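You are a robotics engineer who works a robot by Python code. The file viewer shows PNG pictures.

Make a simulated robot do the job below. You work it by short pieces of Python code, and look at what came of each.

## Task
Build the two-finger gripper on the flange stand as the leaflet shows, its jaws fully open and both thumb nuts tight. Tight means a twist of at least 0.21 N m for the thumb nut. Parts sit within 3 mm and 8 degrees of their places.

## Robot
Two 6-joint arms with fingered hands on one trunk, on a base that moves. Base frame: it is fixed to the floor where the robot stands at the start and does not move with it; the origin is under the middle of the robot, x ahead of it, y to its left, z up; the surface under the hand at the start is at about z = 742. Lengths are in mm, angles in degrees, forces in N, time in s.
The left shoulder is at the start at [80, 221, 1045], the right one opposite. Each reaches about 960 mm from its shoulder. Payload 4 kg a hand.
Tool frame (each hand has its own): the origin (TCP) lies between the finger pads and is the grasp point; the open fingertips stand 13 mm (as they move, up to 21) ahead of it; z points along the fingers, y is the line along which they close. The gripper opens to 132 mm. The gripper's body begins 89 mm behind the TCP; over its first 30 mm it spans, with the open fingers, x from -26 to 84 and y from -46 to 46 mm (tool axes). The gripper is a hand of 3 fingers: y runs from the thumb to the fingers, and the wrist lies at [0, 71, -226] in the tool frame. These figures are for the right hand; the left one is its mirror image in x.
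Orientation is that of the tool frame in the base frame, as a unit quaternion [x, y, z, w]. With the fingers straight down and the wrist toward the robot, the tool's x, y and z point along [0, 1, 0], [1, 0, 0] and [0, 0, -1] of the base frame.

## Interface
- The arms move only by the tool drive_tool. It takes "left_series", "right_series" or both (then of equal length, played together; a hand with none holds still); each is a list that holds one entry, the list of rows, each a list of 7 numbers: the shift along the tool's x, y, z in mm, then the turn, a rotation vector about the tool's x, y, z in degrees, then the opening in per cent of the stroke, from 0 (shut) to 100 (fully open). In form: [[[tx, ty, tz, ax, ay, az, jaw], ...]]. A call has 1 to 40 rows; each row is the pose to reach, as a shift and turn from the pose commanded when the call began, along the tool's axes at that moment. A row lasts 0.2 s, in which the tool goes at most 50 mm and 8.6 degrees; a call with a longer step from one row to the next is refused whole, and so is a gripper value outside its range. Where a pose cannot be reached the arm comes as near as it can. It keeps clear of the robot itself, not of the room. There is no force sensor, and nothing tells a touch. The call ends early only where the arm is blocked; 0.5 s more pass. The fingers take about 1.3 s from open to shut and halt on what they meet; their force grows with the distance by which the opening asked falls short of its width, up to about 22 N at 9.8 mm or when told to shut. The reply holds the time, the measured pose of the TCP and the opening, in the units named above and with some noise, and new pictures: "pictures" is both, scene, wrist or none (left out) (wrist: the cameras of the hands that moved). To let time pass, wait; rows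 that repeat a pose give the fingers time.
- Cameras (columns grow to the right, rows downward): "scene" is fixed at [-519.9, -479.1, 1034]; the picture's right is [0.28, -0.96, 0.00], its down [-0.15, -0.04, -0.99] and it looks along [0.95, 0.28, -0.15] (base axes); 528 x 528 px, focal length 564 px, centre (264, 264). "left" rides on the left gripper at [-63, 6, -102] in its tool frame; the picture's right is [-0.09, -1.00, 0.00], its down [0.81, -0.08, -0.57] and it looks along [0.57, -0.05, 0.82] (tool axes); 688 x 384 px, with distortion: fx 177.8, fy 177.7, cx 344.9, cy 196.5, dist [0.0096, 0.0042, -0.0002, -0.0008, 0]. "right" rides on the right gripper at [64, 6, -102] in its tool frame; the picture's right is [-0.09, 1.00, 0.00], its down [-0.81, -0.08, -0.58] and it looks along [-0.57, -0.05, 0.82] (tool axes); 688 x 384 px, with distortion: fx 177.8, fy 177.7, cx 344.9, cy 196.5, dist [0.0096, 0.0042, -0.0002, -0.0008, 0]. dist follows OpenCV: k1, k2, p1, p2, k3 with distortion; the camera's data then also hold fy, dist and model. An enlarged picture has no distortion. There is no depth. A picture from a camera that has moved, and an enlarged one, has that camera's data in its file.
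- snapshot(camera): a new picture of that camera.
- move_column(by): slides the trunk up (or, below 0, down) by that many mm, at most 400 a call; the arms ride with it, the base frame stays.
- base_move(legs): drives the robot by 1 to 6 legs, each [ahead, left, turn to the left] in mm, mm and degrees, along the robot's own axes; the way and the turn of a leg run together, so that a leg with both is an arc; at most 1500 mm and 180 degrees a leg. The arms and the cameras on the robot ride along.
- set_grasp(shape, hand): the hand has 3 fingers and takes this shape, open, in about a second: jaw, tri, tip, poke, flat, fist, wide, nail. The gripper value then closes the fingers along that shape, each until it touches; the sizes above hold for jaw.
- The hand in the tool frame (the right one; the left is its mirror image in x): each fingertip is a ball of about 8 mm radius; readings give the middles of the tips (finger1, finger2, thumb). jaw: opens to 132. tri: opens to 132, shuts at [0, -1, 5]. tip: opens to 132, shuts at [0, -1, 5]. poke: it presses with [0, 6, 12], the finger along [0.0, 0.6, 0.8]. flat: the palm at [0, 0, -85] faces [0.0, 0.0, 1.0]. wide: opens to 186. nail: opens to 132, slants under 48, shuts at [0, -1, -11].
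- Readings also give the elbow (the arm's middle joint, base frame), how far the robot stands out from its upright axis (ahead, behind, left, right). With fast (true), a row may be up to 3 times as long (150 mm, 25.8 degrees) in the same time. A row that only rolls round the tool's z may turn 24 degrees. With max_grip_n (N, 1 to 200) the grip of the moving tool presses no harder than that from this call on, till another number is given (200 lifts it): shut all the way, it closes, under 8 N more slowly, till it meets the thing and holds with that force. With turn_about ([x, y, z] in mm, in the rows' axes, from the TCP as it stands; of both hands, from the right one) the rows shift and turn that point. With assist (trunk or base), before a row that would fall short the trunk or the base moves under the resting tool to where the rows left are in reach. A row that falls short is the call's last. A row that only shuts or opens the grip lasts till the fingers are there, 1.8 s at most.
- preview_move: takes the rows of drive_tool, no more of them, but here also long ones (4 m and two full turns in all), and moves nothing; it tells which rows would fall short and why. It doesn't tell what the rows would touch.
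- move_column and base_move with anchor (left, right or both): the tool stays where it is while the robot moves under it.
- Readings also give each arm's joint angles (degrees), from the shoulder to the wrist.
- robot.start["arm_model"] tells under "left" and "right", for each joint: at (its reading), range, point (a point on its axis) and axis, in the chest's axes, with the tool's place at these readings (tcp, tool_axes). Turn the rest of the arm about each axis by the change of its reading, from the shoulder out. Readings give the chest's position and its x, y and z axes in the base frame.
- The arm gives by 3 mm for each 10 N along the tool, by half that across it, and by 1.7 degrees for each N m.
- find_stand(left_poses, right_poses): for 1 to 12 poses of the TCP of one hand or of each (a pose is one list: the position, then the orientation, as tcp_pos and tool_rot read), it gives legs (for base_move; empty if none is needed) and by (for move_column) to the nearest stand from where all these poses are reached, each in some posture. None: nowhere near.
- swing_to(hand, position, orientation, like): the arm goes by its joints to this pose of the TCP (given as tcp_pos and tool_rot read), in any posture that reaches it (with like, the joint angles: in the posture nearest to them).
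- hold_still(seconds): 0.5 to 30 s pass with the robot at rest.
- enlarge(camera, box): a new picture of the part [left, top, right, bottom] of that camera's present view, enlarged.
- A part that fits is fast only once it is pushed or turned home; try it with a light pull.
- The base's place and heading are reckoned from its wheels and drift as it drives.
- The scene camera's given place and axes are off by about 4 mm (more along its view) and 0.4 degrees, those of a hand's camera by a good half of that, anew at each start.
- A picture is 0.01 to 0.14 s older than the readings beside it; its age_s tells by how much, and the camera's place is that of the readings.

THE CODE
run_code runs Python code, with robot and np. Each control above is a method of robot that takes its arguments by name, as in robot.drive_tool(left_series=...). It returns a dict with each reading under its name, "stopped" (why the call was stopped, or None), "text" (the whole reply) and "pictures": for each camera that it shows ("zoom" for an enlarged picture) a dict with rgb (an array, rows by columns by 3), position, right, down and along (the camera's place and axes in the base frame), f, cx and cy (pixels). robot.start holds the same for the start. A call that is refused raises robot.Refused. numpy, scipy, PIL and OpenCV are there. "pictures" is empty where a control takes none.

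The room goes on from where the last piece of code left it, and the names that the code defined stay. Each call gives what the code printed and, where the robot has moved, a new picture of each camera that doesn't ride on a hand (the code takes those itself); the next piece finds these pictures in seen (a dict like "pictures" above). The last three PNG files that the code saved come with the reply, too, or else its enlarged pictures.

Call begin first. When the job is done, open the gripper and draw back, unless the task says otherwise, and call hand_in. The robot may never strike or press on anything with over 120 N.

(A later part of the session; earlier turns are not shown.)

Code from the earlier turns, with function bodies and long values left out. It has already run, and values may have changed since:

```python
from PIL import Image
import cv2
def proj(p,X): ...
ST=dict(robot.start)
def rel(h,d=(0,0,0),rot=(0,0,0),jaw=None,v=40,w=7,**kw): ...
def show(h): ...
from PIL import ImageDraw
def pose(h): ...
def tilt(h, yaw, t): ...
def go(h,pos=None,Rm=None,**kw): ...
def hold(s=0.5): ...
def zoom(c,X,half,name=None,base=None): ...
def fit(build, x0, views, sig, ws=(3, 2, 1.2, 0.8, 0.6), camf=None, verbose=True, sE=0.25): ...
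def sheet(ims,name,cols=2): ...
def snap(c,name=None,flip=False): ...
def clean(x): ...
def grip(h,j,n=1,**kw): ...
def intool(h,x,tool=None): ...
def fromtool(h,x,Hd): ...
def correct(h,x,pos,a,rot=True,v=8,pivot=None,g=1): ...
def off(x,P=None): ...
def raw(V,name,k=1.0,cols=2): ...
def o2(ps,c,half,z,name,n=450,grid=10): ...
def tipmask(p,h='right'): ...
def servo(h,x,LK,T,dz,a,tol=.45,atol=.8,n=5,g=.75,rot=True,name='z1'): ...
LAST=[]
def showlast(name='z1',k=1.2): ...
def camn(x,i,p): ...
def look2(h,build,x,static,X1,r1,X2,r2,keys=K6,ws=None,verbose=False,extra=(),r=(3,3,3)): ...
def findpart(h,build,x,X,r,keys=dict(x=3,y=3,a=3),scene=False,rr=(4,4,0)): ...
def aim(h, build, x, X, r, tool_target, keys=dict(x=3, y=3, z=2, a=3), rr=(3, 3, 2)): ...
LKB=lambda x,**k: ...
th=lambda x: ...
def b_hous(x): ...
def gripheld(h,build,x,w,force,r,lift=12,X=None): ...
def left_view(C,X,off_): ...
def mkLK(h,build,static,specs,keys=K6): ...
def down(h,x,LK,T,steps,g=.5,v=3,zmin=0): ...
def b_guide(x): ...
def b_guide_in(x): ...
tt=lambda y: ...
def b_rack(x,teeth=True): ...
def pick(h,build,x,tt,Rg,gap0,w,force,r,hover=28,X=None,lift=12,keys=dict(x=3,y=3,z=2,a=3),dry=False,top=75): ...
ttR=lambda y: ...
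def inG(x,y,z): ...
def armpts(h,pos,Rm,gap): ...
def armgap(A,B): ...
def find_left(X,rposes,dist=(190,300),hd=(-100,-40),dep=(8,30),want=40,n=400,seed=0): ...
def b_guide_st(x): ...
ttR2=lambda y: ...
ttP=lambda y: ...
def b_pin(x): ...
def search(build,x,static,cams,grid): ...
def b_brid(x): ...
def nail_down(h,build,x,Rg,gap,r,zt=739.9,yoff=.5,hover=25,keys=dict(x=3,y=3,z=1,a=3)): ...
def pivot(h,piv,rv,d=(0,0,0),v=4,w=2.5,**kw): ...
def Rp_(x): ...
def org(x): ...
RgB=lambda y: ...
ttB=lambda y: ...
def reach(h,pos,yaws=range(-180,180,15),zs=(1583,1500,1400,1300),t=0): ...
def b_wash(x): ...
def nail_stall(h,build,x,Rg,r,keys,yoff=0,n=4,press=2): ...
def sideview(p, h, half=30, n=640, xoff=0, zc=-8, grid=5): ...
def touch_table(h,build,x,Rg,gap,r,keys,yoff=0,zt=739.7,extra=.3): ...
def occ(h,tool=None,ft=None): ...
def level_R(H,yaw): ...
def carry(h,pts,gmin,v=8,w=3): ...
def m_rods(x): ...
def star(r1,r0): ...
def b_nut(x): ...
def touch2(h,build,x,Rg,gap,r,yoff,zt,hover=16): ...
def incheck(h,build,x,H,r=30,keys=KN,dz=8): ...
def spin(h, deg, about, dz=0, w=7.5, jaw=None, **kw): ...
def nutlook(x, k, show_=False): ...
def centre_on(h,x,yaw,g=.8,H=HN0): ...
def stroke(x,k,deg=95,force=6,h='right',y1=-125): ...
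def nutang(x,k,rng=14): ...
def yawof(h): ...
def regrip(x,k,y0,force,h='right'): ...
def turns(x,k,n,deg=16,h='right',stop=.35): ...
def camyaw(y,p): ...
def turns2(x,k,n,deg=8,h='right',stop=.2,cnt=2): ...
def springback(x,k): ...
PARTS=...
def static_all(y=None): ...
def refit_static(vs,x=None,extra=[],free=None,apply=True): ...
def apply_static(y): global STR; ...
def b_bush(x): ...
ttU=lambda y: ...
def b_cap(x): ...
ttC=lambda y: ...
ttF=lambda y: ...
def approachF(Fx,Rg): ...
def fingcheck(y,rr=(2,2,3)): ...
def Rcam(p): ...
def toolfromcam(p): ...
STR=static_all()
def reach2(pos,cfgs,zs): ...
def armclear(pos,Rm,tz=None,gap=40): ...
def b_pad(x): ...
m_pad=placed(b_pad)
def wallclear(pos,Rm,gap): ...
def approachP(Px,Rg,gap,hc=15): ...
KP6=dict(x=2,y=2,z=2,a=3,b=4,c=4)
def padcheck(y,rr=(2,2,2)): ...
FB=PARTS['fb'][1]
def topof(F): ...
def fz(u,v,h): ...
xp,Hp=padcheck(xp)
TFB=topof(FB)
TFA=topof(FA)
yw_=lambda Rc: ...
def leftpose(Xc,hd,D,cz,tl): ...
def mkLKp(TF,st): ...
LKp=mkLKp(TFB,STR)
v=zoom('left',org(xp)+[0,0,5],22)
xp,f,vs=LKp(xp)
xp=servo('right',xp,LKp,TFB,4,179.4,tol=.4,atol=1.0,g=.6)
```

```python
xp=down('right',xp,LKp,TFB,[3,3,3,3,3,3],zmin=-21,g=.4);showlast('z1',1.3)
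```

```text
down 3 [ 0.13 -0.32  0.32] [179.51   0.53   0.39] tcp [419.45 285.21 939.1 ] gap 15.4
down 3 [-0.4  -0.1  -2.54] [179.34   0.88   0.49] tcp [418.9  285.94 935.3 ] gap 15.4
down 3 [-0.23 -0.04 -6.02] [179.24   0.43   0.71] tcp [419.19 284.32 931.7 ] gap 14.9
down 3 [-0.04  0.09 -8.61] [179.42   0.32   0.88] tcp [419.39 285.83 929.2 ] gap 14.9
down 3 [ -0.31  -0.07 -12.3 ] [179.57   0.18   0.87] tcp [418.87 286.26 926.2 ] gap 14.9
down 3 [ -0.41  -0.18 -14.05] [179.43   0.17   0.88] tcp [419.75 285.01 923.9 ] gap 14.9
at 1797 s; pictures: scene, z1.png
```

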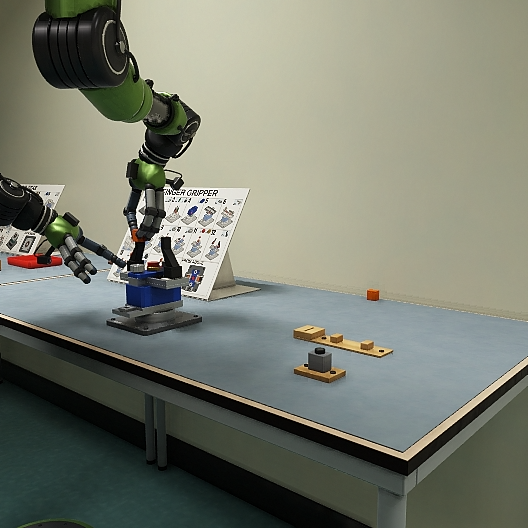

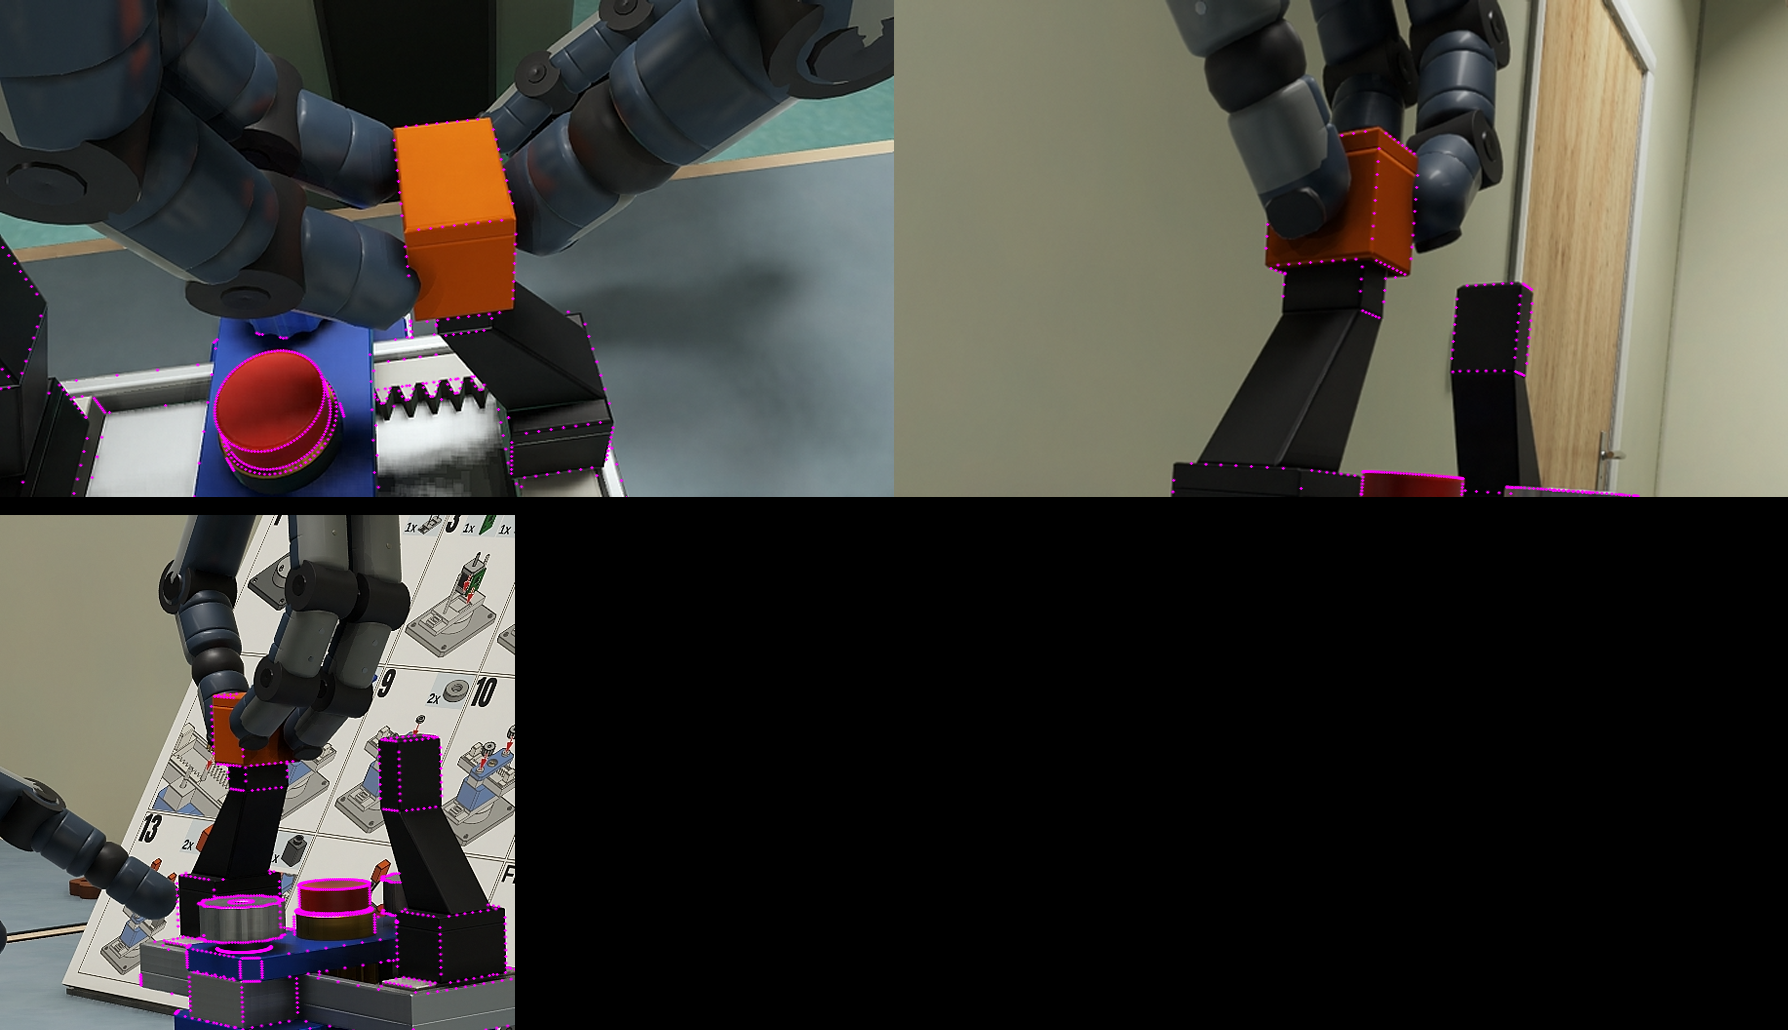

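```python
xp=down('right',xp,LKp,TFB,[2,2,2,2],zmin=-21,g=.2);showlast('z1',1.3)
```

```text
down 2 [ -0.55  -0.29 -16.17] [179.25   0.46   0.4 ] tcp [420.26 285.35 921.4 ] gap 14.9
down 2 [ -0.1    0.06 -18.65] [179.34   0.02   0.74] tcp [419.33 285.48 918.9 ] gap 14.9
down 2 [ -0.2    0.09 -18.9 ] [179.41   0.99   0.52] tcp [418.84 285.59 918.5 ] gap 15.0
down 2 [  0.02   0.12 -18.94] [179.21   1.02   0.07] tcp [418.98 285.76 918.  ] gap 15.5
at 1799 s; pictures: scene, z1.png
```

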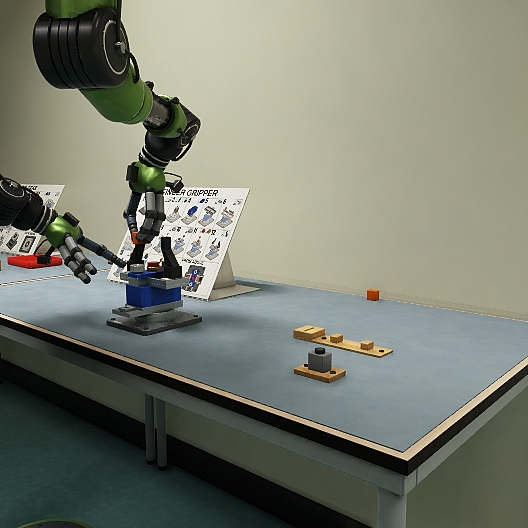

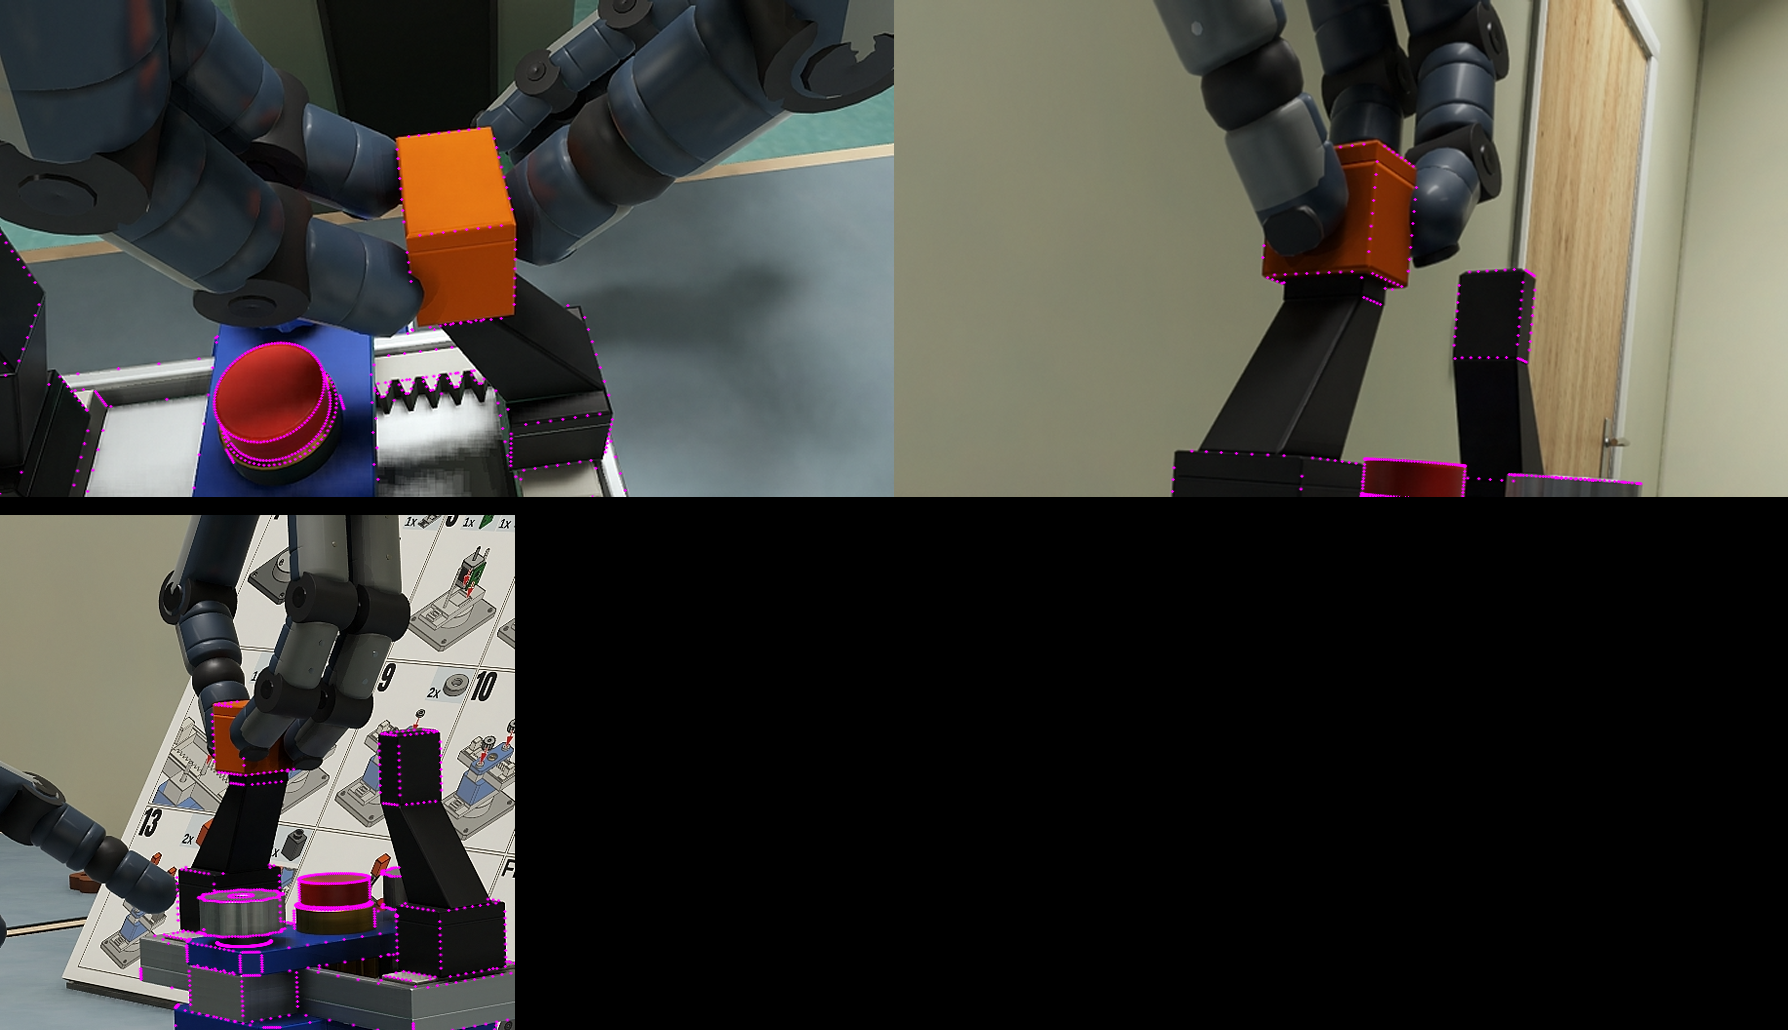

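```python
grip('right',0,2,max_grip_n=11)
xp,f,vs=LKp(xp);print(off(xp,TFB),pose('right')[0],ST['right_finger_gap'])
for dz in (1.2,1.0):
    rel('right',[0,0,-dz],v=2);xp,f,vs=LKp(xp);print('push',off(xp,TFB),pose('right')[0],ST['right_finger_gap'],intool('right',xp,toolfromcam(camn(xp,0,vs[0])))[0])
showlast('z1',1.3)
```

```text
(array([  0.07,   0.14, -18.93]), array([179.27,   1.01,  -0.19])) [419.23 285.44 917.6 ] 15.9
push (array([  0.44,   0.19, -18.87]), array([178.89,   1.06,  -0.58])) [419.54 285.25 917.5 ] 15.8 [ 4.09 -0.73 16.79]
push (array([  0.17,   0.68, -18.99]), array([178.47,   0.6 ,  -1.05])) [419.59 285.38 917.2 ] 15.9 [ 3.79 -0.89 16.59]
at 1801 s; pictures: scene, z1.png
```

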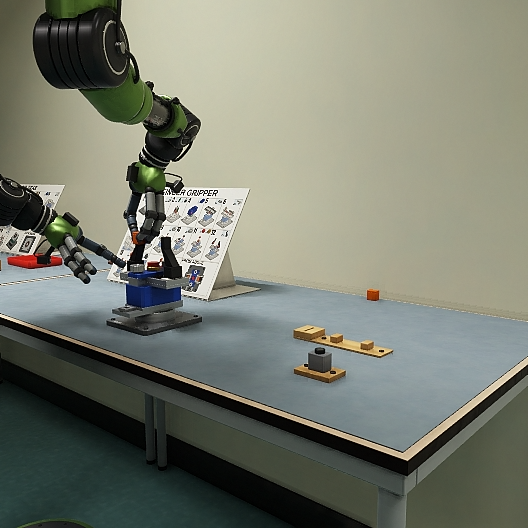

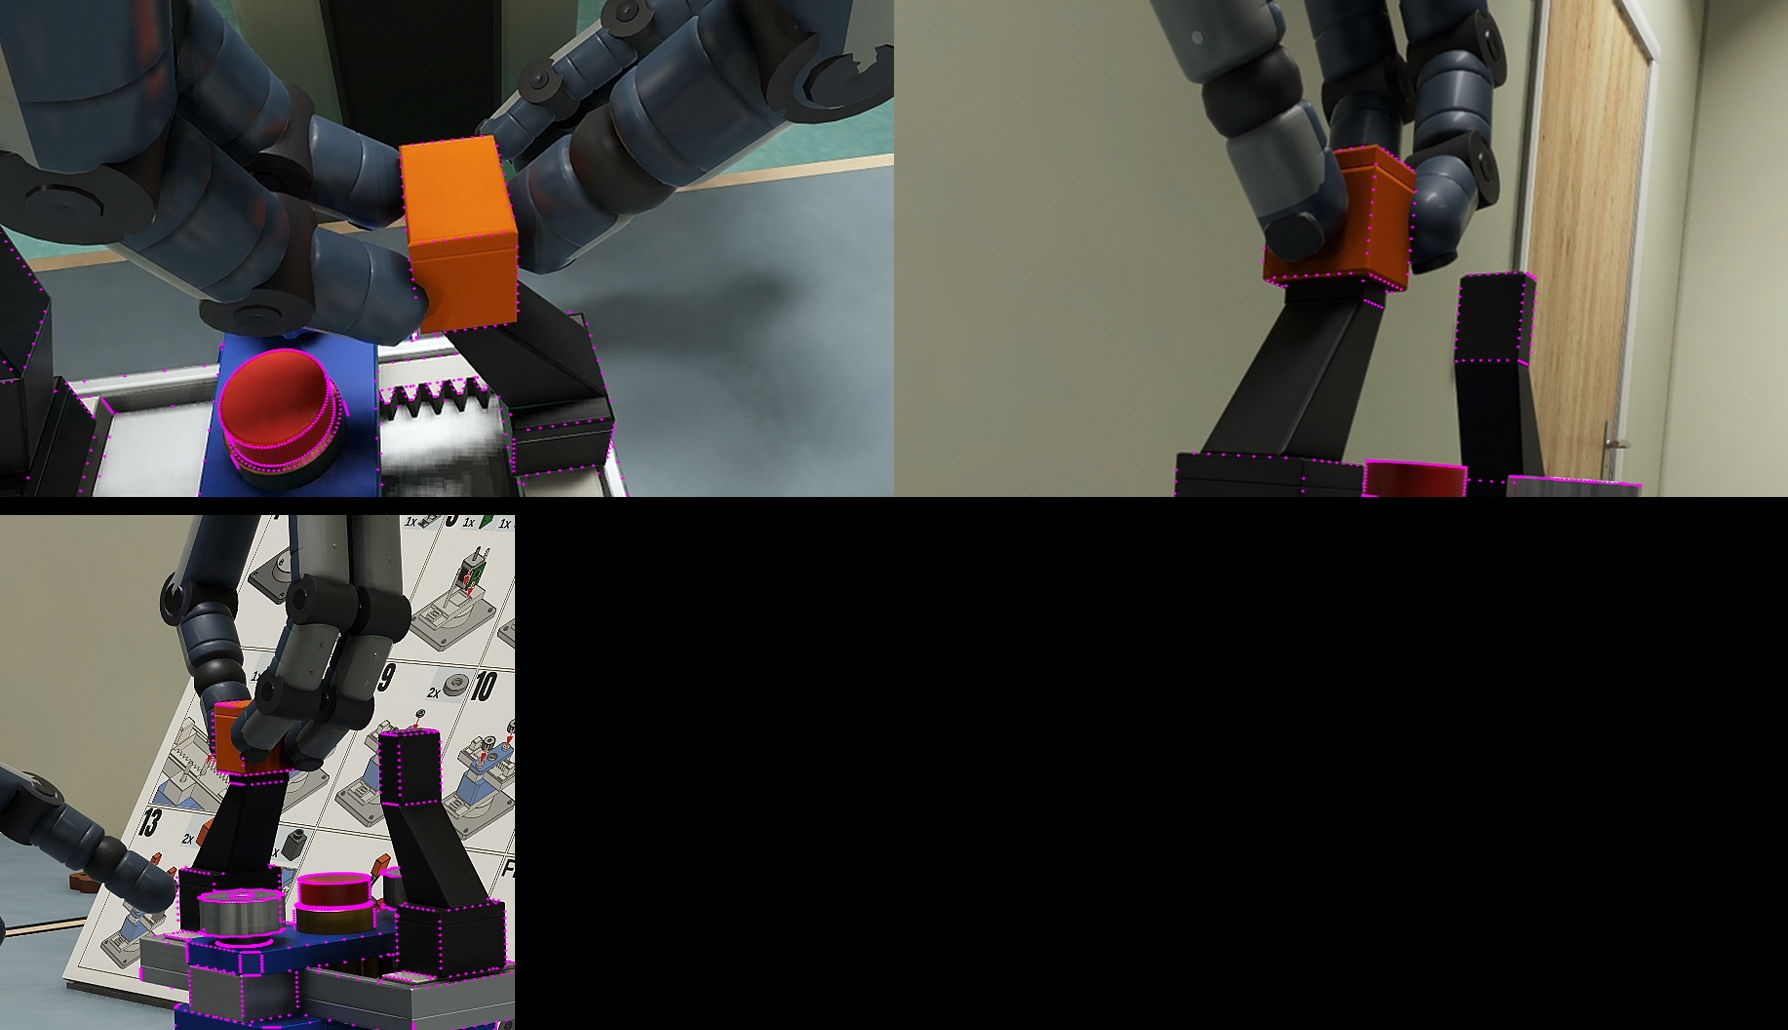

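```python
def padfinger(xp,key):
    m,Fp=PARTS[key];TF=topof(Fp)
    st=[b for k in PARTS if k!=key for b in PARTS[k][0](PARTS[k][1])]
    vs=[tipmask(zoom('right',TF+[0,0,-20],45)),tipmask(zoom('left',TF+[0,0,-30],50)),tipmask(zoom('scene',TF+[0,0,-30],55))]
    y=clean(xp);y.update(fx=0,fy=0,fz=0,fb=0,fc=0);sg=dict(KP6,fx=1,fy=1,fz=1.5,fb=1,fc=1)
    for i,p in enumerate(vs):
        for k in 'xyz': y[f'_{i}{k}']=xp.get(f'_{i}{k}',0);sg[f'_{i}{k}']=1.5
    f=lambda y: m_pad(y)+m(dict(Fp,x=Fp['x']+y['fx'],y=Fp['y']+y['fy'],z=Fp['z']+y['fz'],b=Fp['b']+y['fb'],c=Fp['c']+y['fc']))+st
    y=fit(f,y,vs,sg,ws=(2,1.5,1,.7,.6),camf=camn,verbose=False);LAST[:]=[f,y,vs]
    Ft=topof(dict(Fp,x=Fp['x']+y['fx'],y=Fp['y']+y['fy'],z=Fp['z']+y['fz'],b=Fp['b']+y['fb'],c=Fp['c']+y['fc']))
    print('pad',off(y,TF)[0],'finger top',(Ft-TF).round(2),'base dz',round(y['fz'],2),'rel z',round(y['z']-Ft[2],2),'tcp',pose('right')[0],ST['right_finger_gap'])
    return {k:v for k,v in y.items() if k not in('fx','fy','fz','fb','fc')}
xp=padfinger(xp,'fb')
rel('right',[0,0,4.3],v=3);grip('right',0,1,max_grip_n=6);xp=padfinger(xp,'fb')
for dz in (1.2,1.2,1.0):
    rel('right',[0,0,dz],v=2);xp=padfinger(xp,'fb')
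showlast('z1',1.3)
```

```text
pad [  0.53   0.3  -18.99] finger top [ 0.57 -1.   -0.1 ] base dz -0.02 rel z -18.9 tcp [419.59 285.38 917.2 ] 15.9
pad [  0.37   0.27 -18.99] finger top [ 0.24 -1.03 -0.06] base dz 0.03 rel z -18.93 tcp [419.41 285.3  917.9 ] 15.8
pad [  0.29   0.19 -19.  ] finger top [ 0.11 -1.01 -0.02] base dz 0.06 rel z -18.98 tcp [419.32 285.26 917.9 ] 16.3
pad [  0.21   0.31 -18.77] finger top [ 0.19 -1.02 -0.02] base dz 0.07 rel z -18.76 tcp [419.35 284.94 918.7 ] 15.2
pad [  0.46  -0.23 -18.11] finger top [ 0.11 -1.2   0.16] base dz 0.22 rel z -18.26 tcp [418.97 284.55 917.9 ] 15.1
at 1804 s; pictures: scene, z1.png
```

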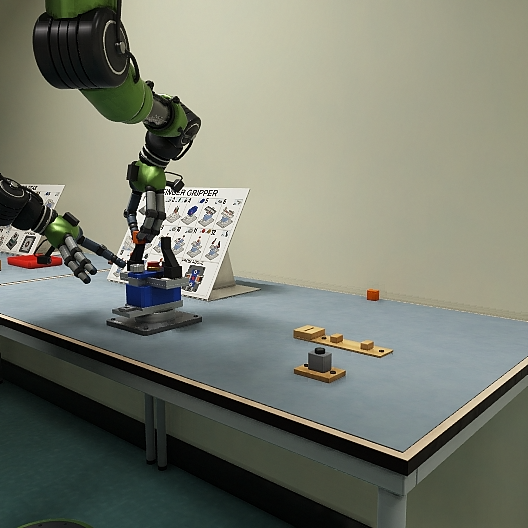

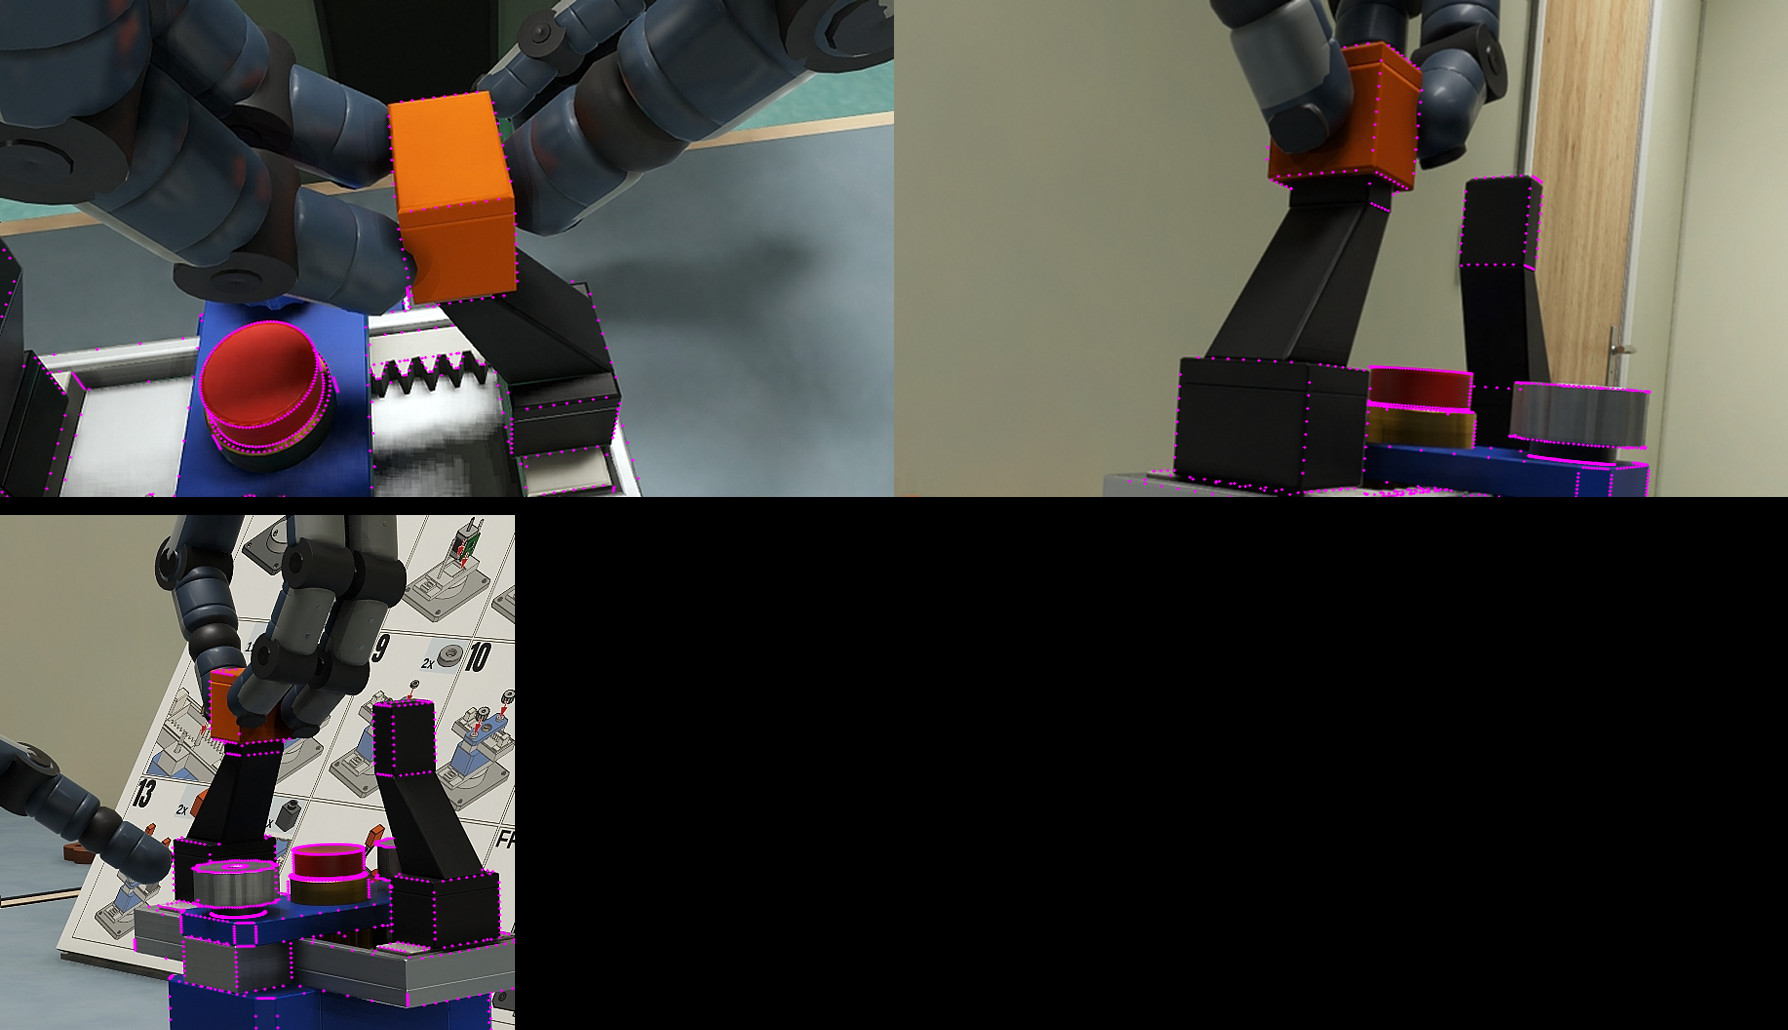

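```python
for dz in (1.0,1.0):
    rel('right',[0,0,dz],v=2);xp=padfinger(xp,'fb')
showlast('z1',1.3)
```

```text
pad [ -0.28   0.05 -16.58] finger top [-0.14 -1.11  0.09] base dz 0.13 rel z -16.66 tcp [419.44 285.97 921.4 ] 15.1
pad [  0.58  -0.2  -14.82] finger top [ 0.28 -1.15  0.18] base dz 0.22 rel z -14.99 tcp [419.25 284.68 921.1 ] 15.1
at 1805 s; pictures: scene, z1.png
```

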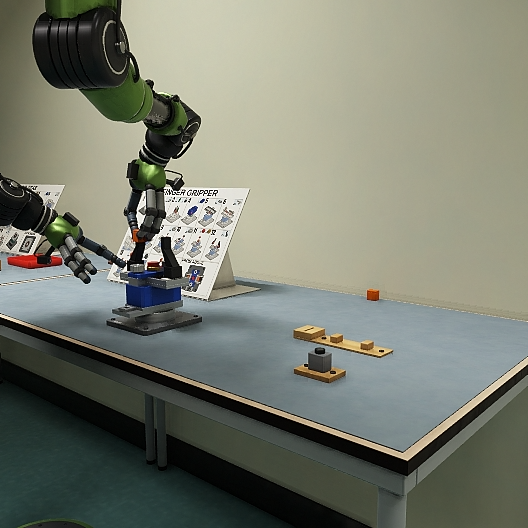

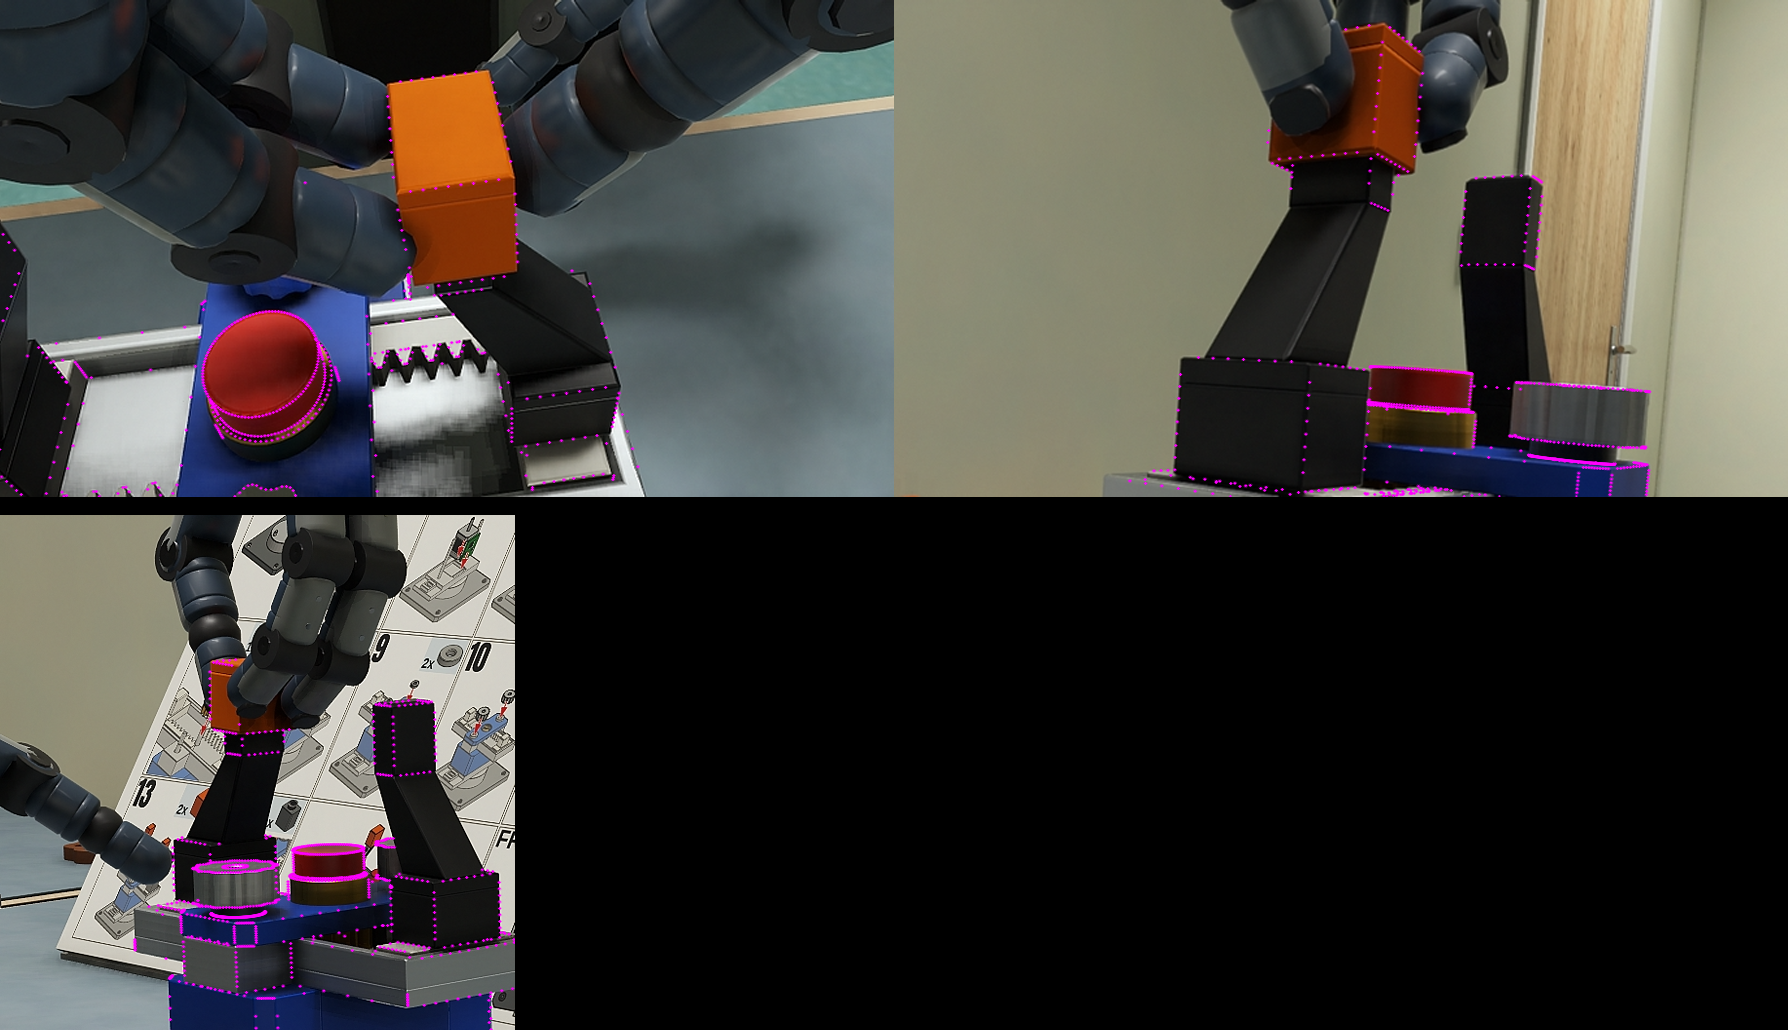

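```python
rel('right',[0,0,-3.8],v=2);xp=padfinger(xp,'fb')
grip('right',0,2,max_grip_n=18);xp=padfinger(xp,'fb')
z0=pose('right')[0][2];tot=0
for dz in (2,2,2,1.5,1.5):
    rel('right',[0,0,-dz],v=2);tot+=dz;xp=padfinger(xp,'fb');print('   force est',round((tot-(z0-pose('right')[0][2]))/.3))
showlast('z1',1.3)
```

```text
pad [  0.11  -0.05 -14.26] finger top [-0.14 -1.11  0.03] base dz 0.1 rel z -14.29 tcp [419.55 284.49 920.6 ] 14.9
pad [  0.71   0.11 -14.82] finger top [ 0.25 -0.82  0.15] base dz 0.15 rel z -14.97 tcp [420.02 286.12 918.  ] 15.5
pad [  0.16   0.03 -15.31] finger top [ 0.23 -0.95 -0.02] base dz 0.04 rel z -15.28 tcp [420.54 285.7  917.1 ] 15.6
   force est 4
pad [  0.11   0.06 -15.75] finger top [ 0.42 -1.17 -0.08] base dz 0.01 rel z -15.67 tcp [420.48 285.34 917.3 ] 15.8
   force est 11
pad [  0.08   0.11 -16.01] finger top [ 0.5  -1.01 -0.12] base dz -0.06 rel z -15.89 tcp [420.53 285.47 917.  ] 15.9
   force est 17
pad [  0.33   0.08 -17.38] finger top [ 0.47 -0.92 -0.15] base dz -0.1 rel z -17.23 tcp [420.63 285.52 916.9 ] 15.9
   force est 21
pad [  0.2    0.18 -18.95] finger top [ 0.09 -0.7  -0.23] base dz -0.21 rel z -18.72 tcp [420.78 285.91 916.6 ] 16.3
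   force est 25
at 1810 s; pictures: scene, z1.png
```

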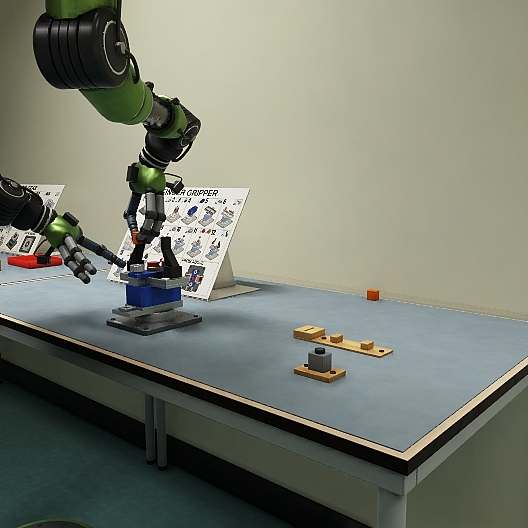

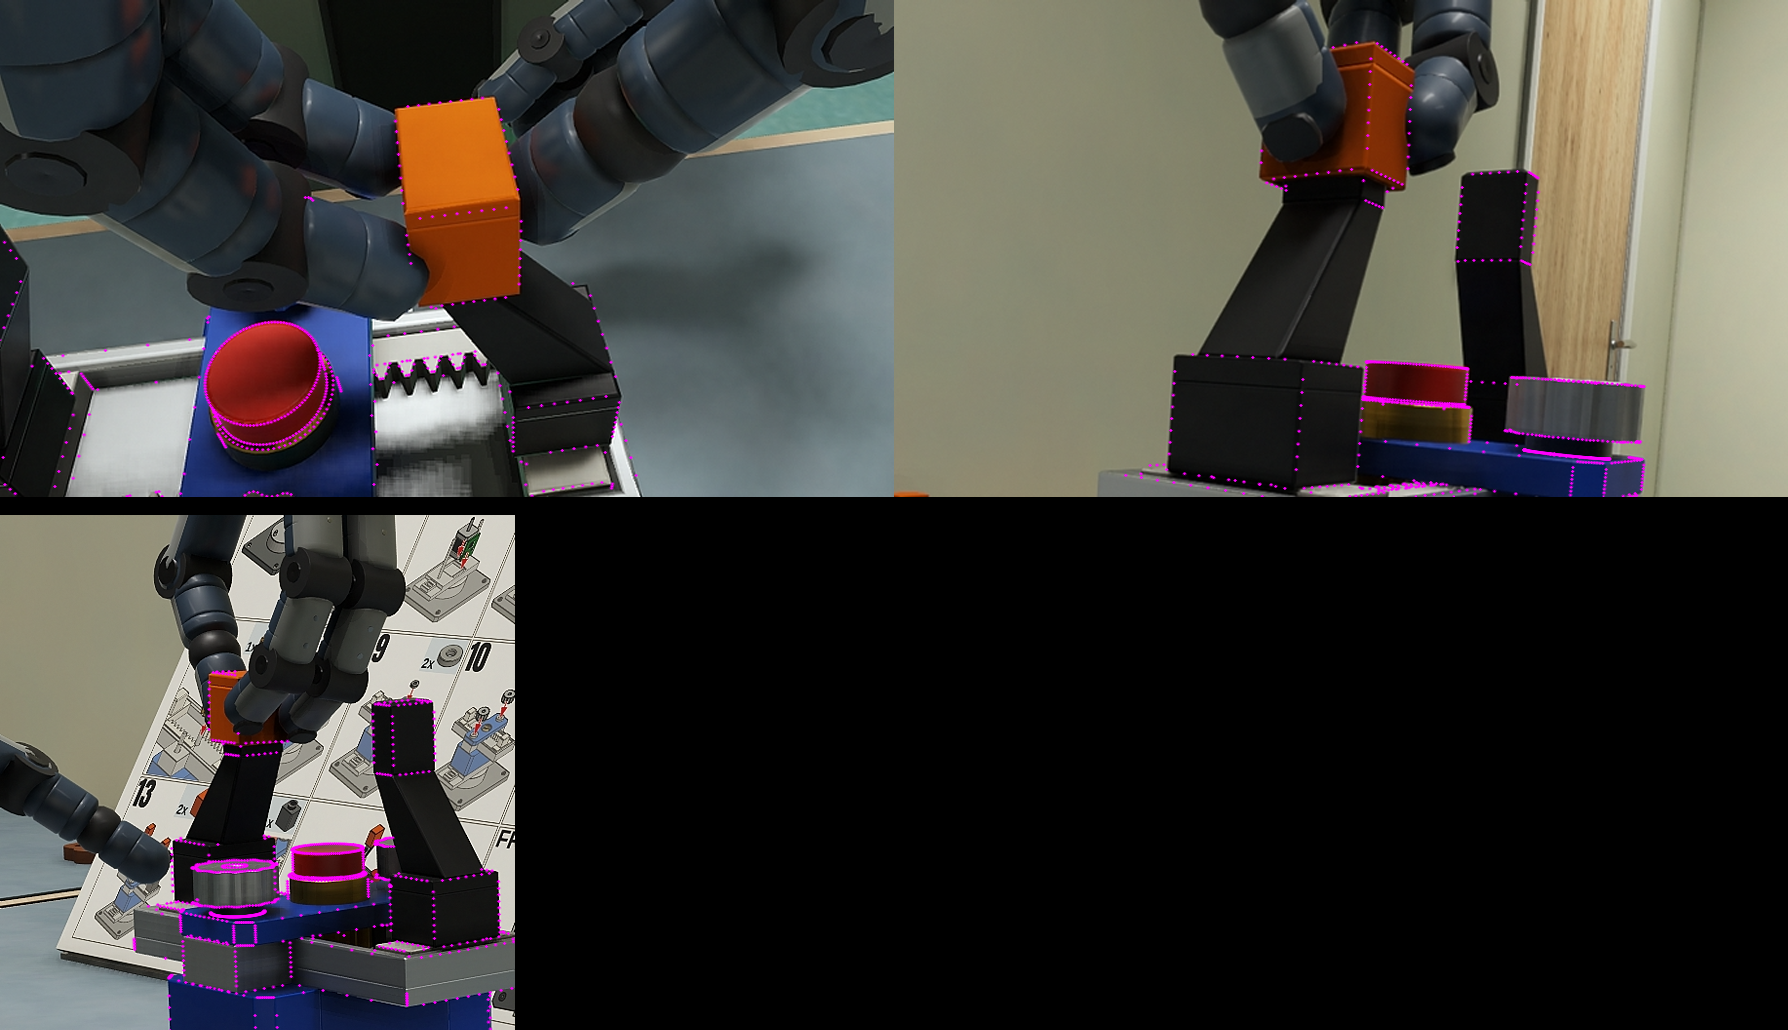

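```python
xp,f,vs=LKp(xp);print(off(xp,TFB),pose('right')[0])
hold(.5)
rel('right',[0,0,7.0],v=3);grip('right',0,1,max_grip_n=7);xp,f,vs=LKp(xp);xp=padfinger(xp,'fb')
for dz in (1.2,1.2,1.2,1.0):
    rel('right',[0,0,dz],v=2);xp,f,vs=LKp(xp,r=(1,1,2.5));xp=padfinger(xp,'fb')
showlast('z1',1.3)
```

```text
(array([  0.15,   0.34, -18.86]), array([179.17,  -2.34,  -0.44])) [420.78 285.91 916.6 ]
pad [  0.67   0.2  -18.94] finger top [ 0.57 -1.03 -0.11] base dz -0.04 rel z -18.82 tcp [419.28 285.57 917.2 ] 15.6
pad [  0.57  -0.05 -18.96] finger top [ 0.1  -0.89 -0.02] base dz 0.04 rel z -18.94 tcp [420.1  284.73 917.5 ] 15.0
pad [  0.48  -0.09 -18.88] finger top [ 0.15 -0.91 -0.03] base dz 0.01 rel z -18.84 tcp [419.87 284.52 918.  ] 14.7
pad [  0.65  -0.03 -18.14] finger top [-0.06 -0.81  0.03] base dz 0.06 rel z -18.18 tcp [419.92 285.86 919.6 ] 14.6
pad [  0.47  -0.11 -17.49] finger top [ 0.02 -0.8   0.03] base dz 0.02 rel z -17.52 tcp [419.18 286.29 920.5 ] 14.6
at 1814 s; pictures: scene, z1.png
```

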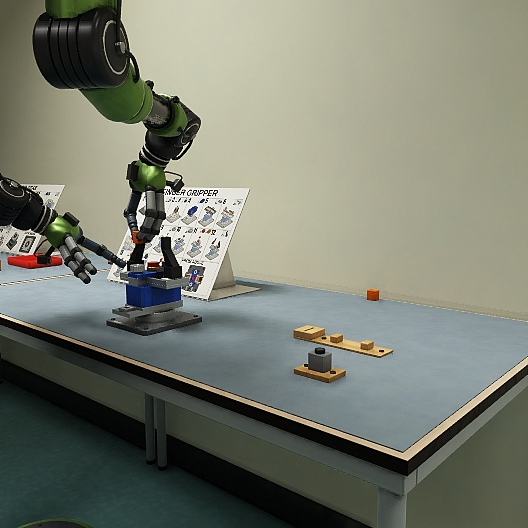

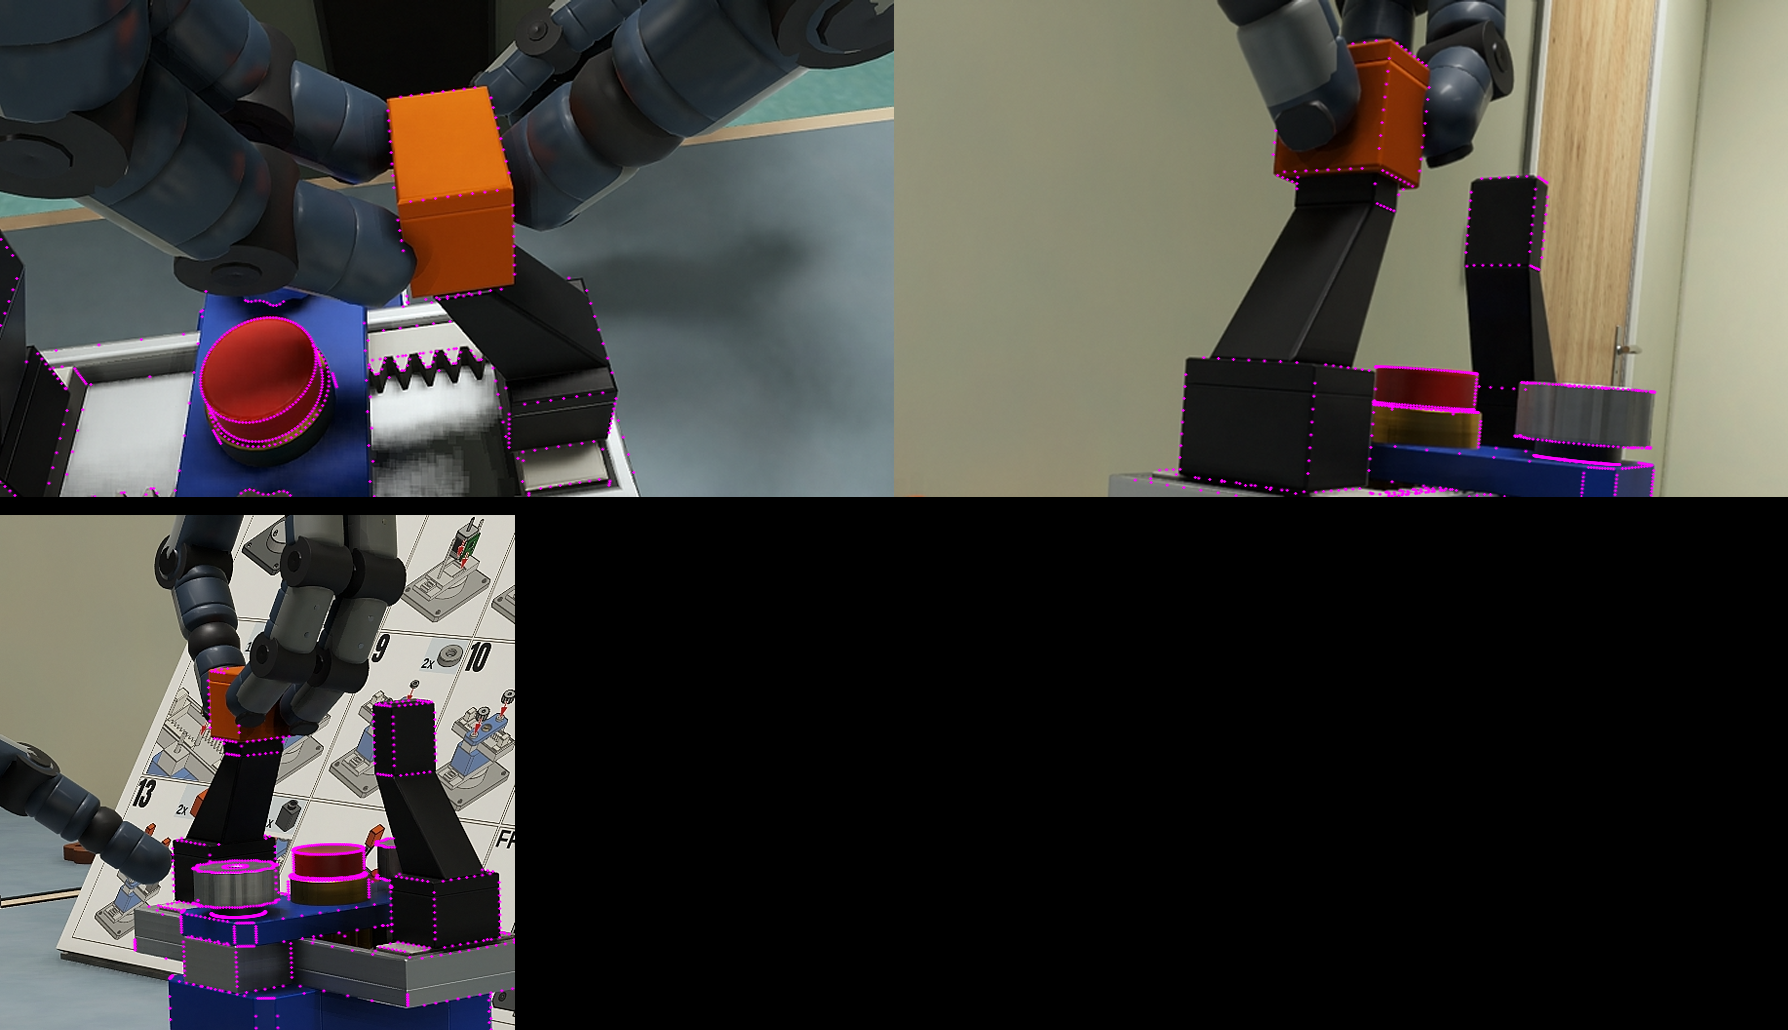

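```python
rel('right',[0,0,-2.0],v=2);xp,f,vs=LKp(xp);print(off(xp,TFB))
def vortho(p,o,u,half,name='tmp',n=600,grid=2):
    # ortho picture of a vertical plane through o with horizontal direction u
    s=np.linspace(-half,half,n);U,V=np.meshgrid(s,-s);P=np.array(o)+U[...,None]*np.array(u)+V[...,None]*np.array([0,0,1.])
    uv=proj(p,P.reshape(-1,3)).reshape(n,n,2).astype(np.float32)
    im=cv2.remap(np.ascontiguousarray(p['rgb']),uv[...,0]-.5,uv[...,1]-.5,cv2.INTER_CUBIC)
    im=(255*(im/255.)**.6).astype(np.uint8);I=Image.fromarray(im);d=ImageDraw.Draw(I)
    for z in np.arange(np.ceil((o[2]-half)/grid)*grid,o[2]+half,grid):
        y=(half-(z-o[2]))/2/half*(n-1);d.line([(0,y),(40,y)],fill=(255,255,0));d.line([(n/2-8,y),(n/2+8,y)],fill=(0,255,255));d.text((42,y-5),f'{z:.0f}',fill=(255,255,0))
    return np.array(I)
import cv2
from PIL import ImageDraw
a=camn(xp,0,zoom('right',org(xp)+[12,0,12],18));b=camn(xp,1,zoom('left',TFA,15));c=camn(xp,2,zoom('scene',TFA,15));d=camn(xp,1,zoom('left',org(xp)+[0,0,12],15));e=camn(xp,0,zoom('right',TFA,15))
ims=[vortho(a,org(xp)+[12,0,12],[0,1,0],16),vortho(d,org(xp)+[-12,0,12],[0,-1,0],16),vortho(b,TFA+[0,5,-6],[-1,0,0],14),vortho(c,TFA+[0,0,-6],[.66,-.75,0],14),vortho(e,TFA+[9,0,-6],[0,1,0],14)]
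sheet(ims,'z1',3);print(xp['z'],TFA)
```

```text
(array([  0.22,  -0.12, -18.22]), array([178.8 ,   1.45,  -1.19]))
900.8116786386323 [416.94 200.04 919.23]
at 1815 s; pictures: scene, z1.png
```

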